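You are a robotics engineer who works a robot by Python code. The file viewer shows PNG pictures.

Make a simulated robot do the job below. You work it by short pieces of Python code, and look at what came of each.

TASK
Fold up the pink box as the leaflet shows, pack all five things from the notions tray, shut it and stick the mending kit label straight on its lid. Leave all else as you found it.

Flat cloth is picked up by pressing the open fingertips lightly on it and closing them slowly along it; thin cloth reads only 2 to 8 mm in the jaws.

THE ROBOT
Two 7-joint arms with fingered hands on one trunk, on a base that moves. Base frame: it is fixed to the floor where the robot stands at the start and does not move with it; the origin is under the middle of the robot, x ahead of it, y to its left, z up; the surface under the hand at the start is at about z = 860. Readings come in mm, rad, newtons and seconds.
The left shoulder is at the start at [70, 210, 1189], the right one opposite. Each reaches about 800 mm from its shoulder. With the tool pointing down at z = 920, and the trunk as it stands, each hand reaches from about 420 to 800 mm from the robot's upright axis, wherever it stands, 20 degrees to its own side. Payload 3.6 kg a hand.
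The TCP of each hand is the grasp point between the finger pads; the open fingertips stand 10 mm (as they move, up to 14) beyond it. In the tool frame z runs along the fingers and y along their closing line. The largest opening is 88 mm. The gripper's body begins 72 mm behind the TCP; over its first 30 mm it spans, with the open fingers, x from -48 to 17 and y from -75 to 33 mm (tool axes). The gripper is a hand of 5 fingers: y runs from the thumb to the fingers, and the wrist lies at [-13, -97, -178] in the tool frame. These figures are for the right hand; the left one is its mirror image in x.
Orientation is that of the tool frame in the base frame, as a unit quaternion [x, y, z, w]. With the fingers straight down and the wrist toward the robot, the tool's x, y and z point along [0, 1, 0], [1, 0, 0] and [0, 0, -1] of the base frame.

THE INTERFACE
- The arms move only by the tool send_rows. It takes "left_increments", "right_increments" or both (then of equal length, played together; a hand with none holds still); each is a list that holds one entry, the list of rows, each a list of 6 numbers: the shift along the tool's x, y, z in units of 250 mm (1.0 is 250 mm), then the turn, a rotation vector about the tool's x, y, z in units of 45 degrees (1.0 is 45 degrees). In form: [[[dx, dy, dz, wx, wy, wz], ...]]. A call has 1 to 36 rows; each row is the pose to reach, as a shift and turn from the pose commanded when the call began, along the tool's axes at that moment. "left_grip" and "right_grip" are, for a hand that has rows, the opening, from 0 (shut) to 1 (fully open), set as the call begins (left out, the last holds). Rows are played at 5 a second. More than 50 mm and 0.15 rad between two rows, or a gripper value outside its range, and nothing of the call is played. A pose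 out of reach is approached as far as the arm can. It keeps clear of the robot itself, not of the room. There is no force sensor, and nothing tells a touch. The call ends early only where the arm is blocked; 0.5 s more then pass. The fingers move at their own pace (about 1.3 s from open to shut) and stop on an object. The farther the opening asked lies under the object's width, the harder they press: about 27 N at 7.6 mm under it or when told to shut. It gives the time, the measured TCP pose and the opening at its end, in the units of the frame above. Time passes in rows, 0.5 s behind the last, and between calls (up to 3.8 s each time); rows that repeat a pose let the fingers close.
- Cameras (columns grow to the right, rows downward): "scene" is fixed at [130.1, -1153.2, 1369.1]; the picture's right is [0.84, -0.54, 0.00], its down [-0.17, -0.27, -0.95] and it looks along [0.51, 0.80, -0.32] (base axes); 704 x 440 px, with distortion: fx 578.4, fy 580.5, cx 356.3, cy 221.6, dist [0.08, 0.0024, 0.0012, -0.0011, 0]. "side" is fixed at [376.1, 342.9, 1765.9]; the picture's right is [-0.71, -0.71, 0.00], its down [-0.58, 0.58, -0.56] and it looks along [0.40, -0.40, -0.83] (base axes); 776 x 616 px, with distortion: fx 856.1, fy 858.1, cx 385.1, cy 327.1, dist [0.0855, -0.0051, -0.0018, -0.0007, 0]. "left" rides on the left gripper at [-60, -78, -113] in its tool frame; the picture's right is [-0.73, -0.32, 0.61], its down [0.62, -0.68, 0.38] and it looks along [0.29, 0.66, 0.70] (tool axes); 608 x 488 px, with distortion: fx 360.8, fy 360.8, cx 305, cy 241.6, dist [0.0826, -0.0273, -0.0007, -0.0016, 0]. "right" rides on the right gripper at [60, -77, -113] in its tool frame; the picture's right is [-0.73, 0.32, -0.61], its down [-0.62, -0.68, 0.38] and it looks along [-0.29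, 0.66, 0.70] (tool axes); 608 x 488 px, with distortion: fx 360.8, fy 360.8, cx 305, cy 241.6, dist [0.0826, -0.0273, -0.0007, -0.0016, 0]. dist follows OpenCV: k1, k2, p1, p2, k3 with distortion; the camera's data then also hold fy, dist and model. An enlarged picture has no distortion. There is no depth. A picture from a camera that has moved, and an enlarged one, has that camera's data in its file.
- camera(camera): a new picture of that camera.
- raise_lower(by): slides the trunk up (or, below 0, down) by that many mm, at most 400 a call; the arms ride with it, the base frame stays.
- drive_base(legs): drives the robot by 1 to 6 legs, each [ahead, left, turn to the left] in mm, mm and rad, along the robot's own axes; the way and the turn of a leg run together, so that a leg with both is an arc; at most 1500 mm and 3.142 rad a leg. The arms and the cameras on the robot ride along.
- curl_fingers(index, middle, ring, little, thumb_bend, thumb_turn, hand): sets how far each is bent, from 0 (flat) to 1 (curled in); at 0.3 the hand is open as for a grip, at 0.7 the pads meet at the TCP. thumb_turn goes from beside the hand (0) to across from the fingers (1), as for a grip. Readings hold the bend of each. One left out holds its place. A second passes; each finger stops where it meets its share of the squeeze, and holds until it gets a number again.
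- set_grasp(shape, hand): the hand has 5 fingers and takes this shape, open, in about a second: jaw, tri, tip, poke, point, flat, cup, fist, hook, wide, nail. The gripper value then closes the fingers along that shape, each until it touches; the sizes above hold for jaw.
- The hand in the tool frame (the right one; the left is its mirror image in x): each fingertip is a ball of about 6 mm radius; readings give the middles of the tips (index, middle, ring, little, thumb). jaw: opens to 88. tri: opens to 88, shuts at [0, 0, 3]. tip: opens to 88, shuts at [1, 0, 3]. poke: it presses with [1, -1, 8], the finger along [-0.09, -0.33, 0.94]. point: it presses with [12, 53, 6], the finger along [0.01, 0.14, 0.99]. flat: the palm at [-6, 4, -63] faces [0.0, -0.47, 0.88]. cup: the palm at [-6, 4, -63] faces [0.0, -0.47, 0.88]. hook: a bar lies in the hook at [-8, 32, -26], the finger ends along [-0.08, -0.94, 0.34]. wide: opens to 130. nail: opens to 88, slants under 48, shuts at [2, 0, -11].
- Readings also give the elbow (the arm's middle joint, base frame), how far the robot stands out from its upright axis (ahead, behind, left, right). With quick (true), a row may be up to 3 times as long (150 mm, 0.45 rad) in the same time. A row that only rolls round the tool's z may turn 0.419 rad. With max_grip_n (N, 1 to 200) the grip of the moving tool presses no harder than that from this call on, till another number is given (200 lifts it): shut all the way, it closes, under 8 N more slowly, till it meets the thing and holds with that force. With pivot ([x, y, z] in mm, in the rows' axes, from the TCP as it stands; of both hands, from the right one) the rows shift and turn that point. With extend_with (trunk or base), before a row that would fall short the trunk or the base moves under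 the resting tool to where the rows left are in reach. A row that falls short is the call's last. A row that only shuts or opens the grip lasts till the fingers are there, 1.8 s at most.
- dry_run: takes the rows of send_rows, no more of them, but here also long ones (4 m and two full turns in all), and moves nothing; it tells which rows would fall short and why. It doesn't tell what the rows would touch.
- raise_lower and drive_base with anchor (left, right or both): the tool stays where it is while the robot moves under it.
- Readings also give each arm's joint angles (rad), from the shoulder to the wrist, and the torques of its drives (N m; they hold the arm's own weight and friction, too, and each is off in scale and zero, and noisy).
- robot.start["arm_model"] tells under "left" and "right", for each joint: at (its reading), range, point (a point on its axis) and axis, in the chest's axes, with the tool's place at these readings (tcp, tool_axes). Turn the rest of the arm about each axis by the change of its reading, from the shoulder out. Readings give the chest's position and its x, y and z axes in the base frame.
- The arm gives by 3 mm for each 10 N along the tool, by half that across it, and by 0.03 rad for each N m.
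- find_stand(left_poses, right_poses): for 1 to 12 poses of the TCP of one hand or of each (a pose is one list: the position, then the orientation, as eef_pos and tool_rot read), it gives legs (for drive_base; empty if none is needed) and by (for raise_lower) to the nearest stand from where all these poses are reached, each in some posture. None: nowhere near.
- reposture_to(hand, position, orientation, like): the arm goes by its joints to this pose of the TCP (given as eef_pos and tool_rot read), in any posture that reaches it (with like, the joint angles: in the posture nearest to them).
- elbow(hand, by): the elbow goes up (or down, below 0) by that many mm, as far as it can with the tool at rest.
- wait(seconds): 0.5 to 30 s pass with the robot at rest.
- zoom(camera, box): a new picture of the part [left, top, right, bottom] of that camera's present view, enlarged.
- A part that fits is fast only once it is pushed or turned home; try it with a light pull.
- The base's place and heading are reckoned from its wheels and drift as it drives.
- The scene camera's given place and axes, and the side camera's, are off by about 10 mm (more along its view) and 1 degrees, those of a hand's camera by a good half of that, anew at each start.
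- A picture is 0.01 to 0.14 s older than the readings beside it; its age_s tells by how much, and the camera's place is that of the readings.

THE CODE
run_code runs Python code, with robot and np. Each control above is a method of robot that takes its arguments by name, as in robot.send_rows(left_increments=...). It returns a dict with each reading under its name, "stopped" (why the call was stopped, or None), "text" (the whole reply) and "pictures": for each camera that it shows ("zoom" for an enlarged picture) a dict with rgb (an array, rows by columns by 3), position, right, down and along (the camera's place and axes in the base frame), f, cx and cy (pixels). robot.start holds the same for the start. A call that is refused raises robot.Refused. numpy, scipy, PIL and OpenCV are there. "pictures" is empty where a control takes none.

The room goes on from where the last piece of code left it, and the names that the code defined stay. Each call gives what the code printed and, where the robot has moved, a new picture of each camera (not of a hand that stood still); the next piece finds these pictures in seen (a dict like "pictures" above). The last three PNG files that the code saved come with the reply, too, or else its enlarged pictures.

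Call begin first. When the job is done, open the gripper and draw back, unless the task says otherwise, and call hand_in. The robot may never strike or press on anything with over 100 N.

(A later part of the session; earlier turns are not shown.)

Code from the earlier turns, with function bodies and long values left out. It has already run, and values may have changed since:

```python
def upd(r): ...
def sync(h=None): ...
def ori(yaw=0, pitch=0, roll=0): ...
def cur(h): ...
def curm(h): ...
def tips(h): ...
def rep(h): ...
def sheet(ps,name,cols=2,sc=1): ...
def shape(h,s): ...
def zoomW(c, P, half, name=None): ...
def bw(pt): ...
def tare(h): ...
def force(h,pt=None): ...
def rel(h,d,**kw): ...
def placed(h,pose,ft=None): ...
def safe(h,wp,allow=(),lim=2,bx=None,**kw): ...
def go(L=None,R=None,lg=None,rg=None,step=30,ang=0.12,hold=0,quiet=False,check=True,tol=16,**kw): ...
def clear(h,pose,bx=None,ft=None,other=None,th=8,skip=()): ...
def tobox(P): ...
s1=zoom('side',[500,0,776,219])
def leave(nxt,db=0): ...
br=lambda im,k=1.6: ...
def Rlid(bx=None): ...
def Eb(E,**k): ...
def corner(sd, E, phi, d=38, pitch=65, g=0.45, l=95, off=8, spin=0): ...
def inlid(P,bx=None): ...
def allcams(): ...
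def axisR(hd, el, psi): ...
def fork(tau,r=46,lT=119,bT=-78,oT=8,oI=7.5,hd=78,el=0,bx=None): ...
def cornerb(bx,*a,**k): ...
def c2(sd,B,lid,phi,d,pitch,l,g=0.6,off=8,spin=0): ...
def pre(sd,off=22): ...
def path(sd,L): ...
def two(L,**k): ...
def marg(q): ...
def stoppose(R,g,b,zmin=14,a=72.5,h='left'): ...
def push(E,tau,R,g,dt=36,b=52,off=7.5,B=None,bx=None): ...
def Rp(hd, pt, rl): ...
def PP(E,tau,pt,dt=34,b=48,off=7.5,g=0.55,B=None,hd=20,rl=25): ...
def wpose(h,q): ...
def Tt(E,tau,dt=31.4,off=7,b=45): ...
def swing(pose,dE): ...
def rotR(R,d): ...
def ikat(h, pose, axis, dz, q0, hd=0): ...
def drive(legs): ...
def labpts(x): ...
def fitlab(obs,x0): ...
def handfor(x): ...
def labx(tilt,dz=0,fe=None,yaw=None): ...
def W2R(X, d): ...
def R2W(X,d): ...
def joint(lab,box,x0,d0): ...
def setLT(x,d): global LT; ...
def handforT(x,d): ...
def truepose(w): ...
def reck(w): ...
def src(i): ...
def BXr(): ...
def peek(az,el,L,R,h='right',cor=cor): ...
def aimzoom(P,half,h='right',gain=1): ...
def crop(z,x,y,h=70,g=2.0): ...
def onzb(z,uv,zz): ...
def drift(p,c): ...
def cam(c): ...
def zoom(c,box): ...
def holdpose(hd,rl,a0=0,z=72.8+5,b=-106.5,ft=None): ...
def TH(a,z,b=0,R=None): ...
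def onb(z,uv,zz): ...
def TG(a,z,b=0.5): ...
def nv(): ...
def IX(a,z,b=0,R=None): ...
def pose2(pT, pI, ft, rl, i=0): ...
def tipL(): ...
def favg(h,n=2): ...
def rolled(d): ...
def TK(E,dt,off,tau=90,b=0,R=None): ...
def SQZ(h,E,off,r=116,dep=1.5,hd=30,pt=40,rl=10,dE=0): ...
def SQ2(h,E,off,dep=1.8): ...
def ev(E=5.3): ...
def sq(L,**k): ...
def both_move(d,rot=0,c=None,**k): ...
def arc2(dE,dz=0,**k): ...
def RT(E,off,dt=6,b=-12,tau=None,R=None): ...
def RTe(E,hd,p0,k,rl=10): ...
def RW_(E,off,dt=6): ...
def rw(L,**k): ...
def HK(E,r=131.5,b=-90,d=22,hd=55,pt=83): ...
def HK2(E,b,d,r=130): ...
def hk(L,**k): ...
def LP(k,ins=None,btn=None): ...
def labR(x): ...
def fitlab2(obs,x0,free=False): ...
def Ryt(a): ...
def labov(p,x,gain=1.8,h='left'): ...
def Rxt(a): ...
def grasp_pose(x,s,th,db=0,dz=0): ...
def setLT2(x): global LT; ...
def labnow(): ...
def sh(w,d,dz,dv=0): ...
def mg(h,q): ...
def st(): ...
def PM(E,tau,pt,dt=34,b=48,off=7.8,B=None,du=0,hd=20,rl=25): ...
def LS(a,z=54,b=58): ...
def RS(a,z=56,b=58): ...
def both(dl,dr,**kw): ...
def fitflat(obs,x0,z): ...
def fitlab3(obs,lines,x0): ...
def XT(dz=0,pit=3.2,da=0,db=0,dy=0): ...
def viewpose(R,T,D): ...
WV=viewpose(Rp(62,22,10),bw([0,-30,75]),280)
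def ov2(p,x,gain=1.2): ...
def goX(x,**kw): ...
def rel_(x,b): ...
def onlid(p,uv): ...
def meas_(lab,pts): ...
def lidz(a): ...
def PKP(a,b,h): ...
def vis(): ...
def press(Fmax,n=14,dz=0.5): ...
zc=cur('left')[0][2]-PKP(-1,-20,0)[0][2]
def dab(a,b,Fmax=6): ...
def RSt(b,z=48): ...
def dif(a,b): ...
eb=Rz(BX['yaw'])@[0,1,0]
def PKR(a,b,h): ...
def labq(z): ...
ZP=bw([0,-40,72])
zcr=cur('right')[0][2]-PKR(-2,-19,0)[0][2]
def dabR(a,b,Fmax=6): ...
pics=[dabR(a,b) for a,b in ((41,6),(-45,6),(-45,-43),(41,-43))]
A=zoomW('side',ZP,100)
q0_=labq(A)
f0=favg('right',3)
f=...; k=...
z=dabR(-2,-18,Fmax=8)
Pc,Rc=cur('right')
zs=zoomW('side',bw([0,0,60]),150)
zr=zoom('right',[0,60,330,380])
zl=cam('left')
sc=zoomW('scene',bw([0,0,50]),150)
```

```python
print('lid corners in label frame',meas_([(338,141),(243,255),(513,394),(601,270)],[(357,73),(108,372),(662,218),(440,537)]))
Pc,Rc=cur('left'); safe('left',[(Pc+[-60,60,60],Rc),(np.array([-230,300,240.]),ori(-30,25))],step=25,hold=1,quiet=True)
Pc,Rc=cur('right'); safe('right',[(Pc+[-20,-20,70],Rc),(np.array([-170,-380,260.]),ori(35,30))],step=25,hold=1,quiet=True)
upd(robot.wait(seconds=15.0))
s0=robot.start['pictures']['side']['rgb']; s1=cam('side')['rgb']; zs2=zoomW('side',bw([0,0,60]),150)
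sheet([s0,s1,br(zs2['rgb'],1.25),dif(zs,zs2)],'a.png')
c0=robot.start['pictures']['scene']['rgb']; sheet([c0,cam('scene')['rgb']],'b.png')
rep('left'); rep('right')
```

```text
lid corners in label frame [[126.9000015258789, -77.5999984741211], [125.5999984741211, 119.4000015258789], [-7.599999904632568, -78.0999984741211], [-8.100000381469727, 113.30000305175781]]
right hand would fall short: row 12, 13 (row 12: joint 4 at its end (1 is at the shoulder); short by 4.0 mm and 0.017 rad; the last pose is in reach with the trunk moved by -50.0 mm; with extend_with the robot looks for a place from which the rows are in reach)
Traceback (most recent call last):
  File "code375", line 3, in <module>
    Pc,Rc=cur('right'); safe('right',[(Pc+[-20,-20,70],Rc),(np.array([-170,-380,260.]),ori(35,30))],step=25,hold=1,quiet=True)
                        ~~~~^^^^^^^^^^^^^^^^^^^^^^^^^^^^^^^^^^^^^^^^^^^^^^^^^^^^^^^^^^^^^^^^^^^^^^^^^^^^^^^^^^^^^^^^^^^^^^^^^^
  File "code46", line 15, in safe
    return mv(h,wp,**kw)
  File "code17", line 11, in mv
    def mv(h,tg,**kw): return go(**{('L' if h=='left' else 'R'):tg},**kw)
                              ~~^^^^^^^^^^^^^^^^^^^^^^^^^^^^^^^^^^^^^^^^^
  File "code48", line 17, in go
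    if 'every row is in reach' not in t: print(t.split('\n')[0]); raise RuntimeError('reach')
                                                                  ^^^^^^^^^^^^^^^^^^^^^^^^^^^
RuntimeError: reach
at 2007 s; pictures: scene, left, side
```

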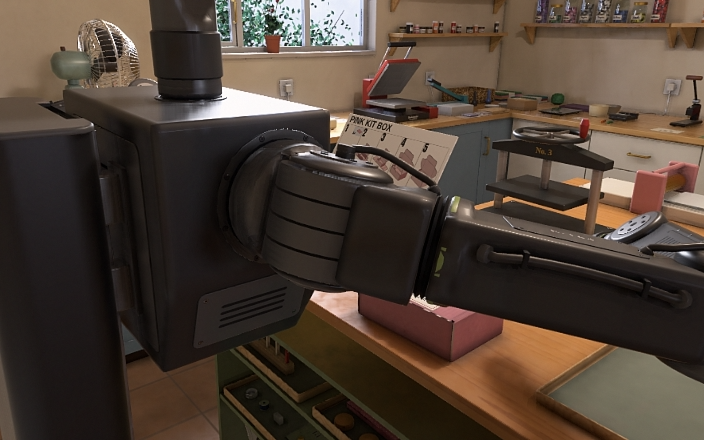

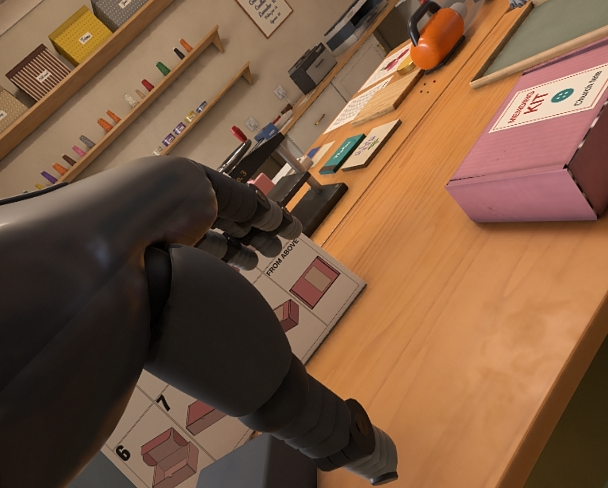

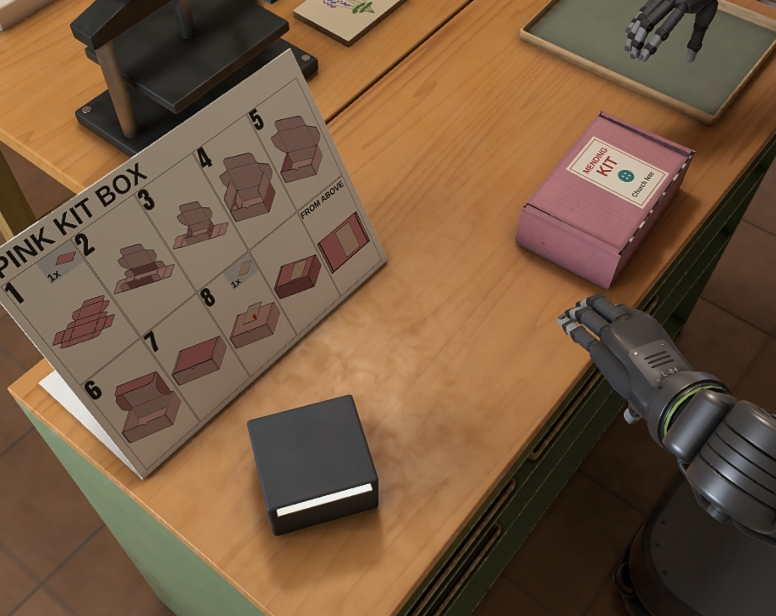

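```python
Pc,Rc=cur('right'); safe('right',[(Pc+[-10,-20,70],Rc),(np.array([-70,-320,240.]),Rp(45,22,10))],step=25,hold=1,quiet=True)
r=upd(robot.drive_base(legs=[[-115,0,0]])); sync(); print(r['stopped'])
upd(robot.wait(seconds=15.0))
s0=robot.start['pictures']['side']['rgb']; s1=cam('side')['rgb']; zs2=zoomW('side',bw([0,0,60]),150)
sheet([s0,s1,br(zs2['rgb'],1.25),dif(zs,zs2)],'a.png')
c0=robot.start['pictures']['scene']['rgb']; sheet([c0,cam('scene')['rgb']],'b.png')
rep('left'); rep('right')
```

```text
None
left P [-350.1  301.9  241.1] err [-0.5  0.1  0.1] rerr [ 0.  -0.  -0.2] w 80.4 q [1.85, 2.28, -1.67, 2.15, 2.19, -0.92, -0.82] elb [-767.4  333.8  307.2]
right P [-188.7 -316.5  237.6] err [-0.4  0.   0.2] rerr [0. 0. 0.] w 82.1 q [1.61, 1.28, -1.61, 2.01, 2.04, -0.59, -0.34] elb [-497.7 -630.5  363. ]
at 2030 s; pictures: scene, right, left, side, a.png, b.png
```

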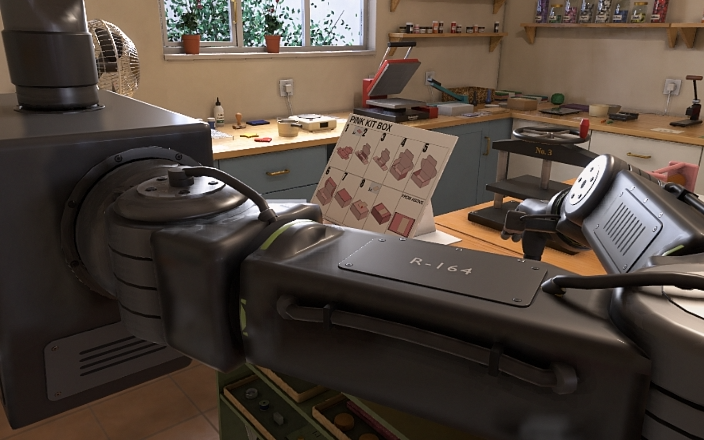

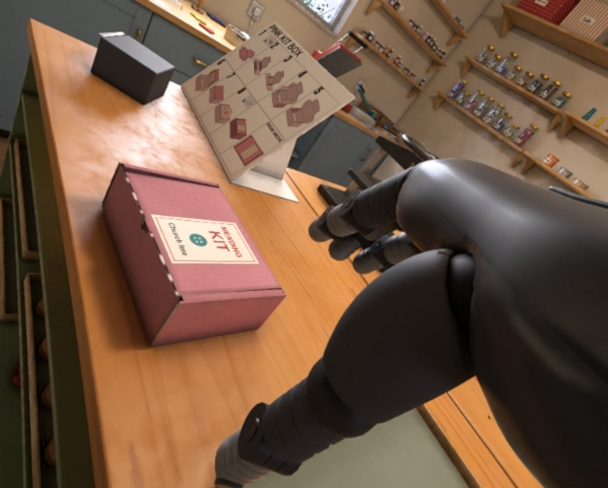

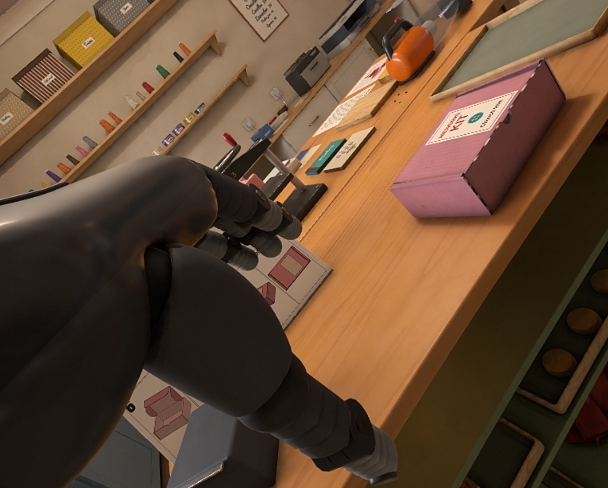

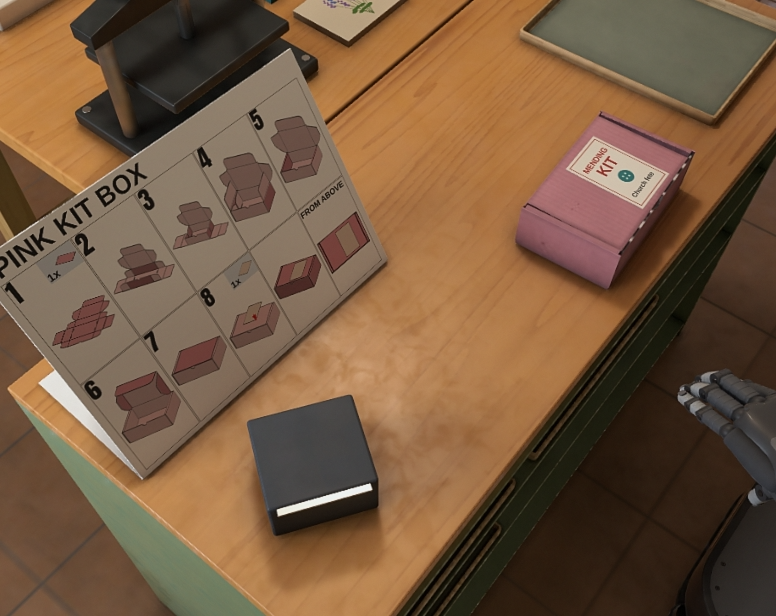

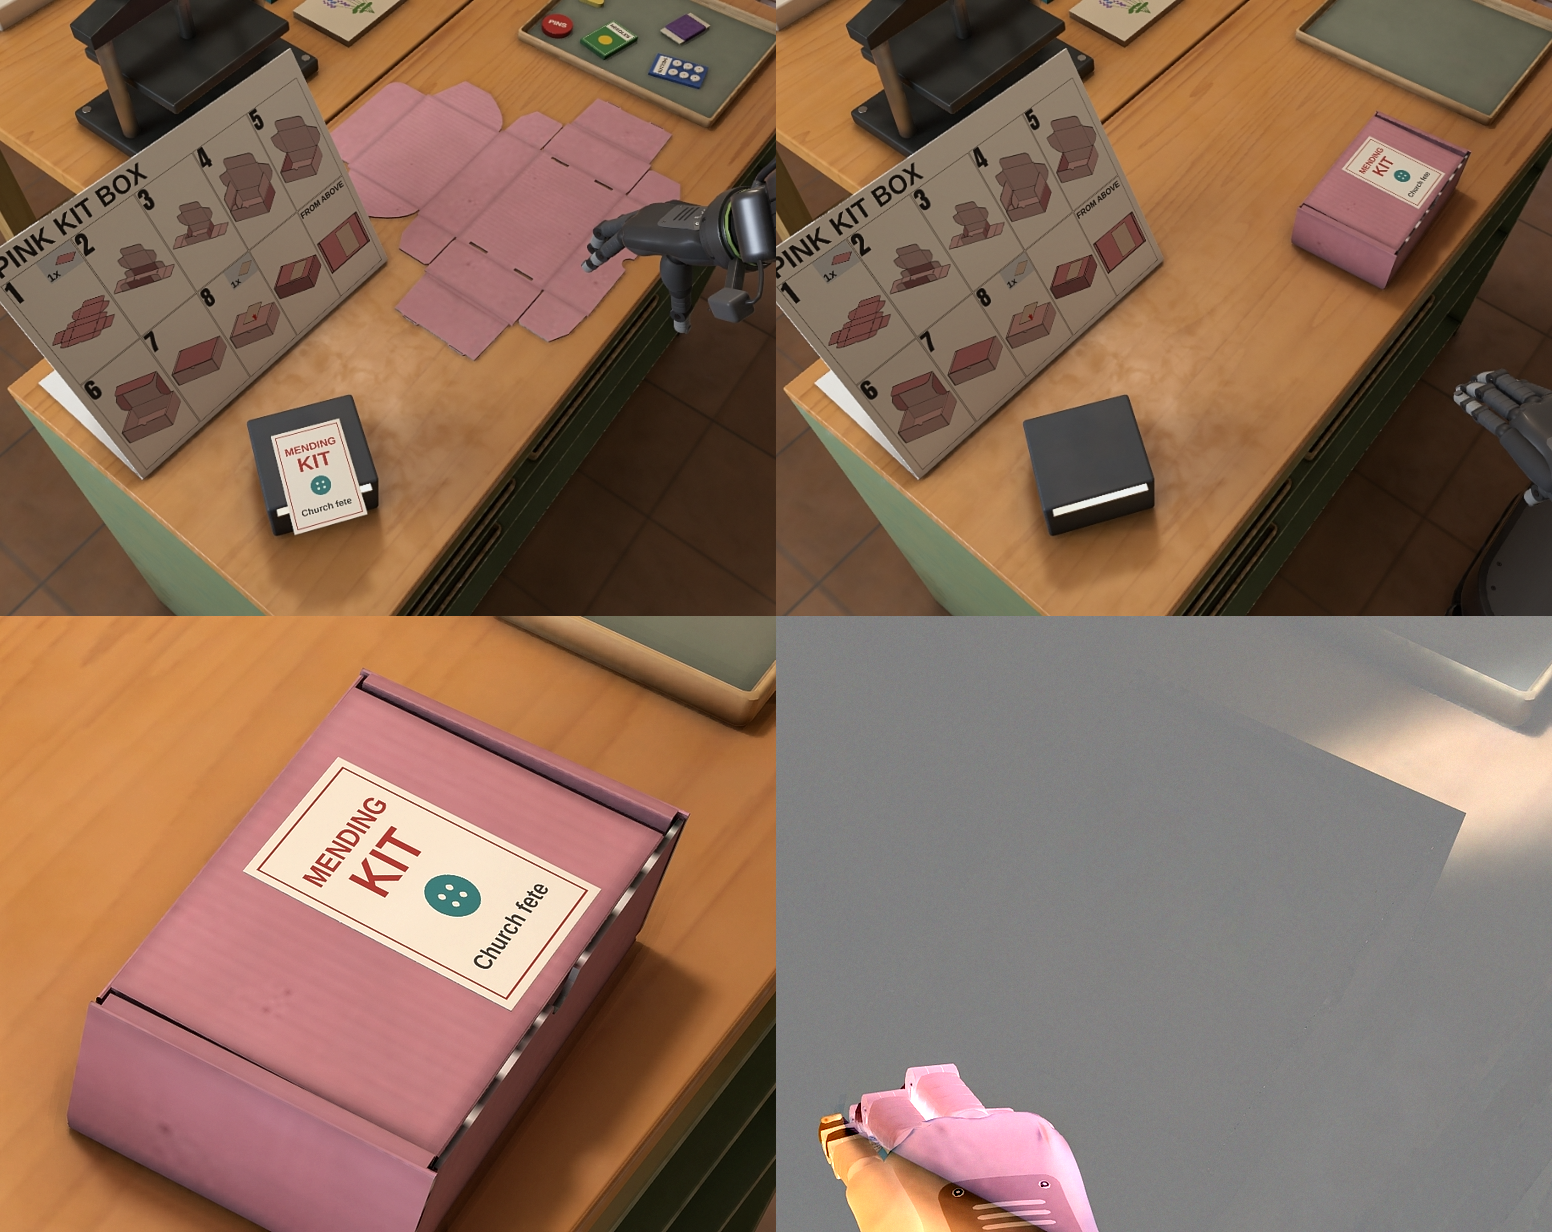

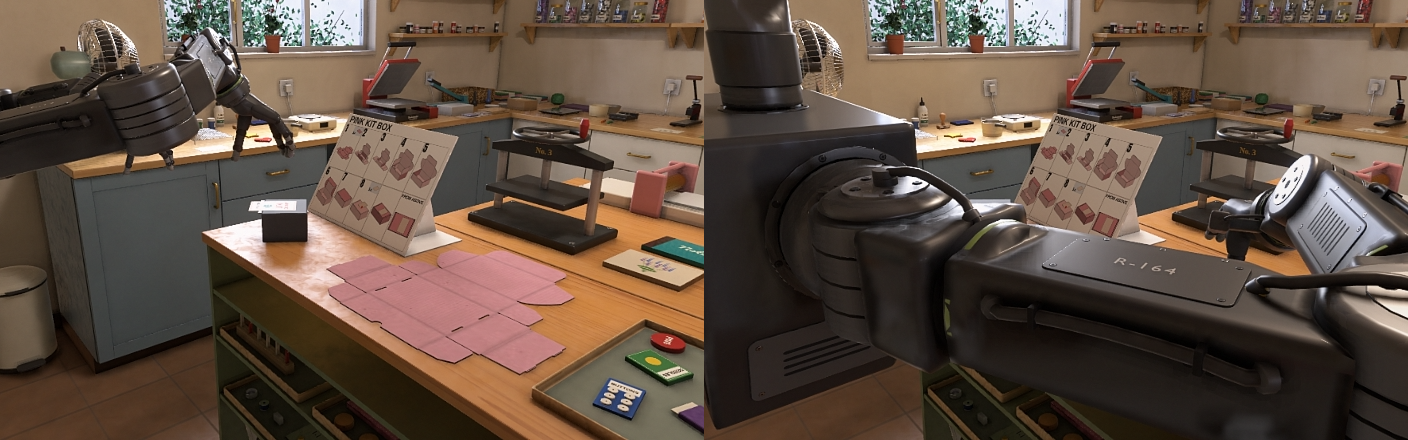

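Request:
hand_in()

```text
Handed in.
```

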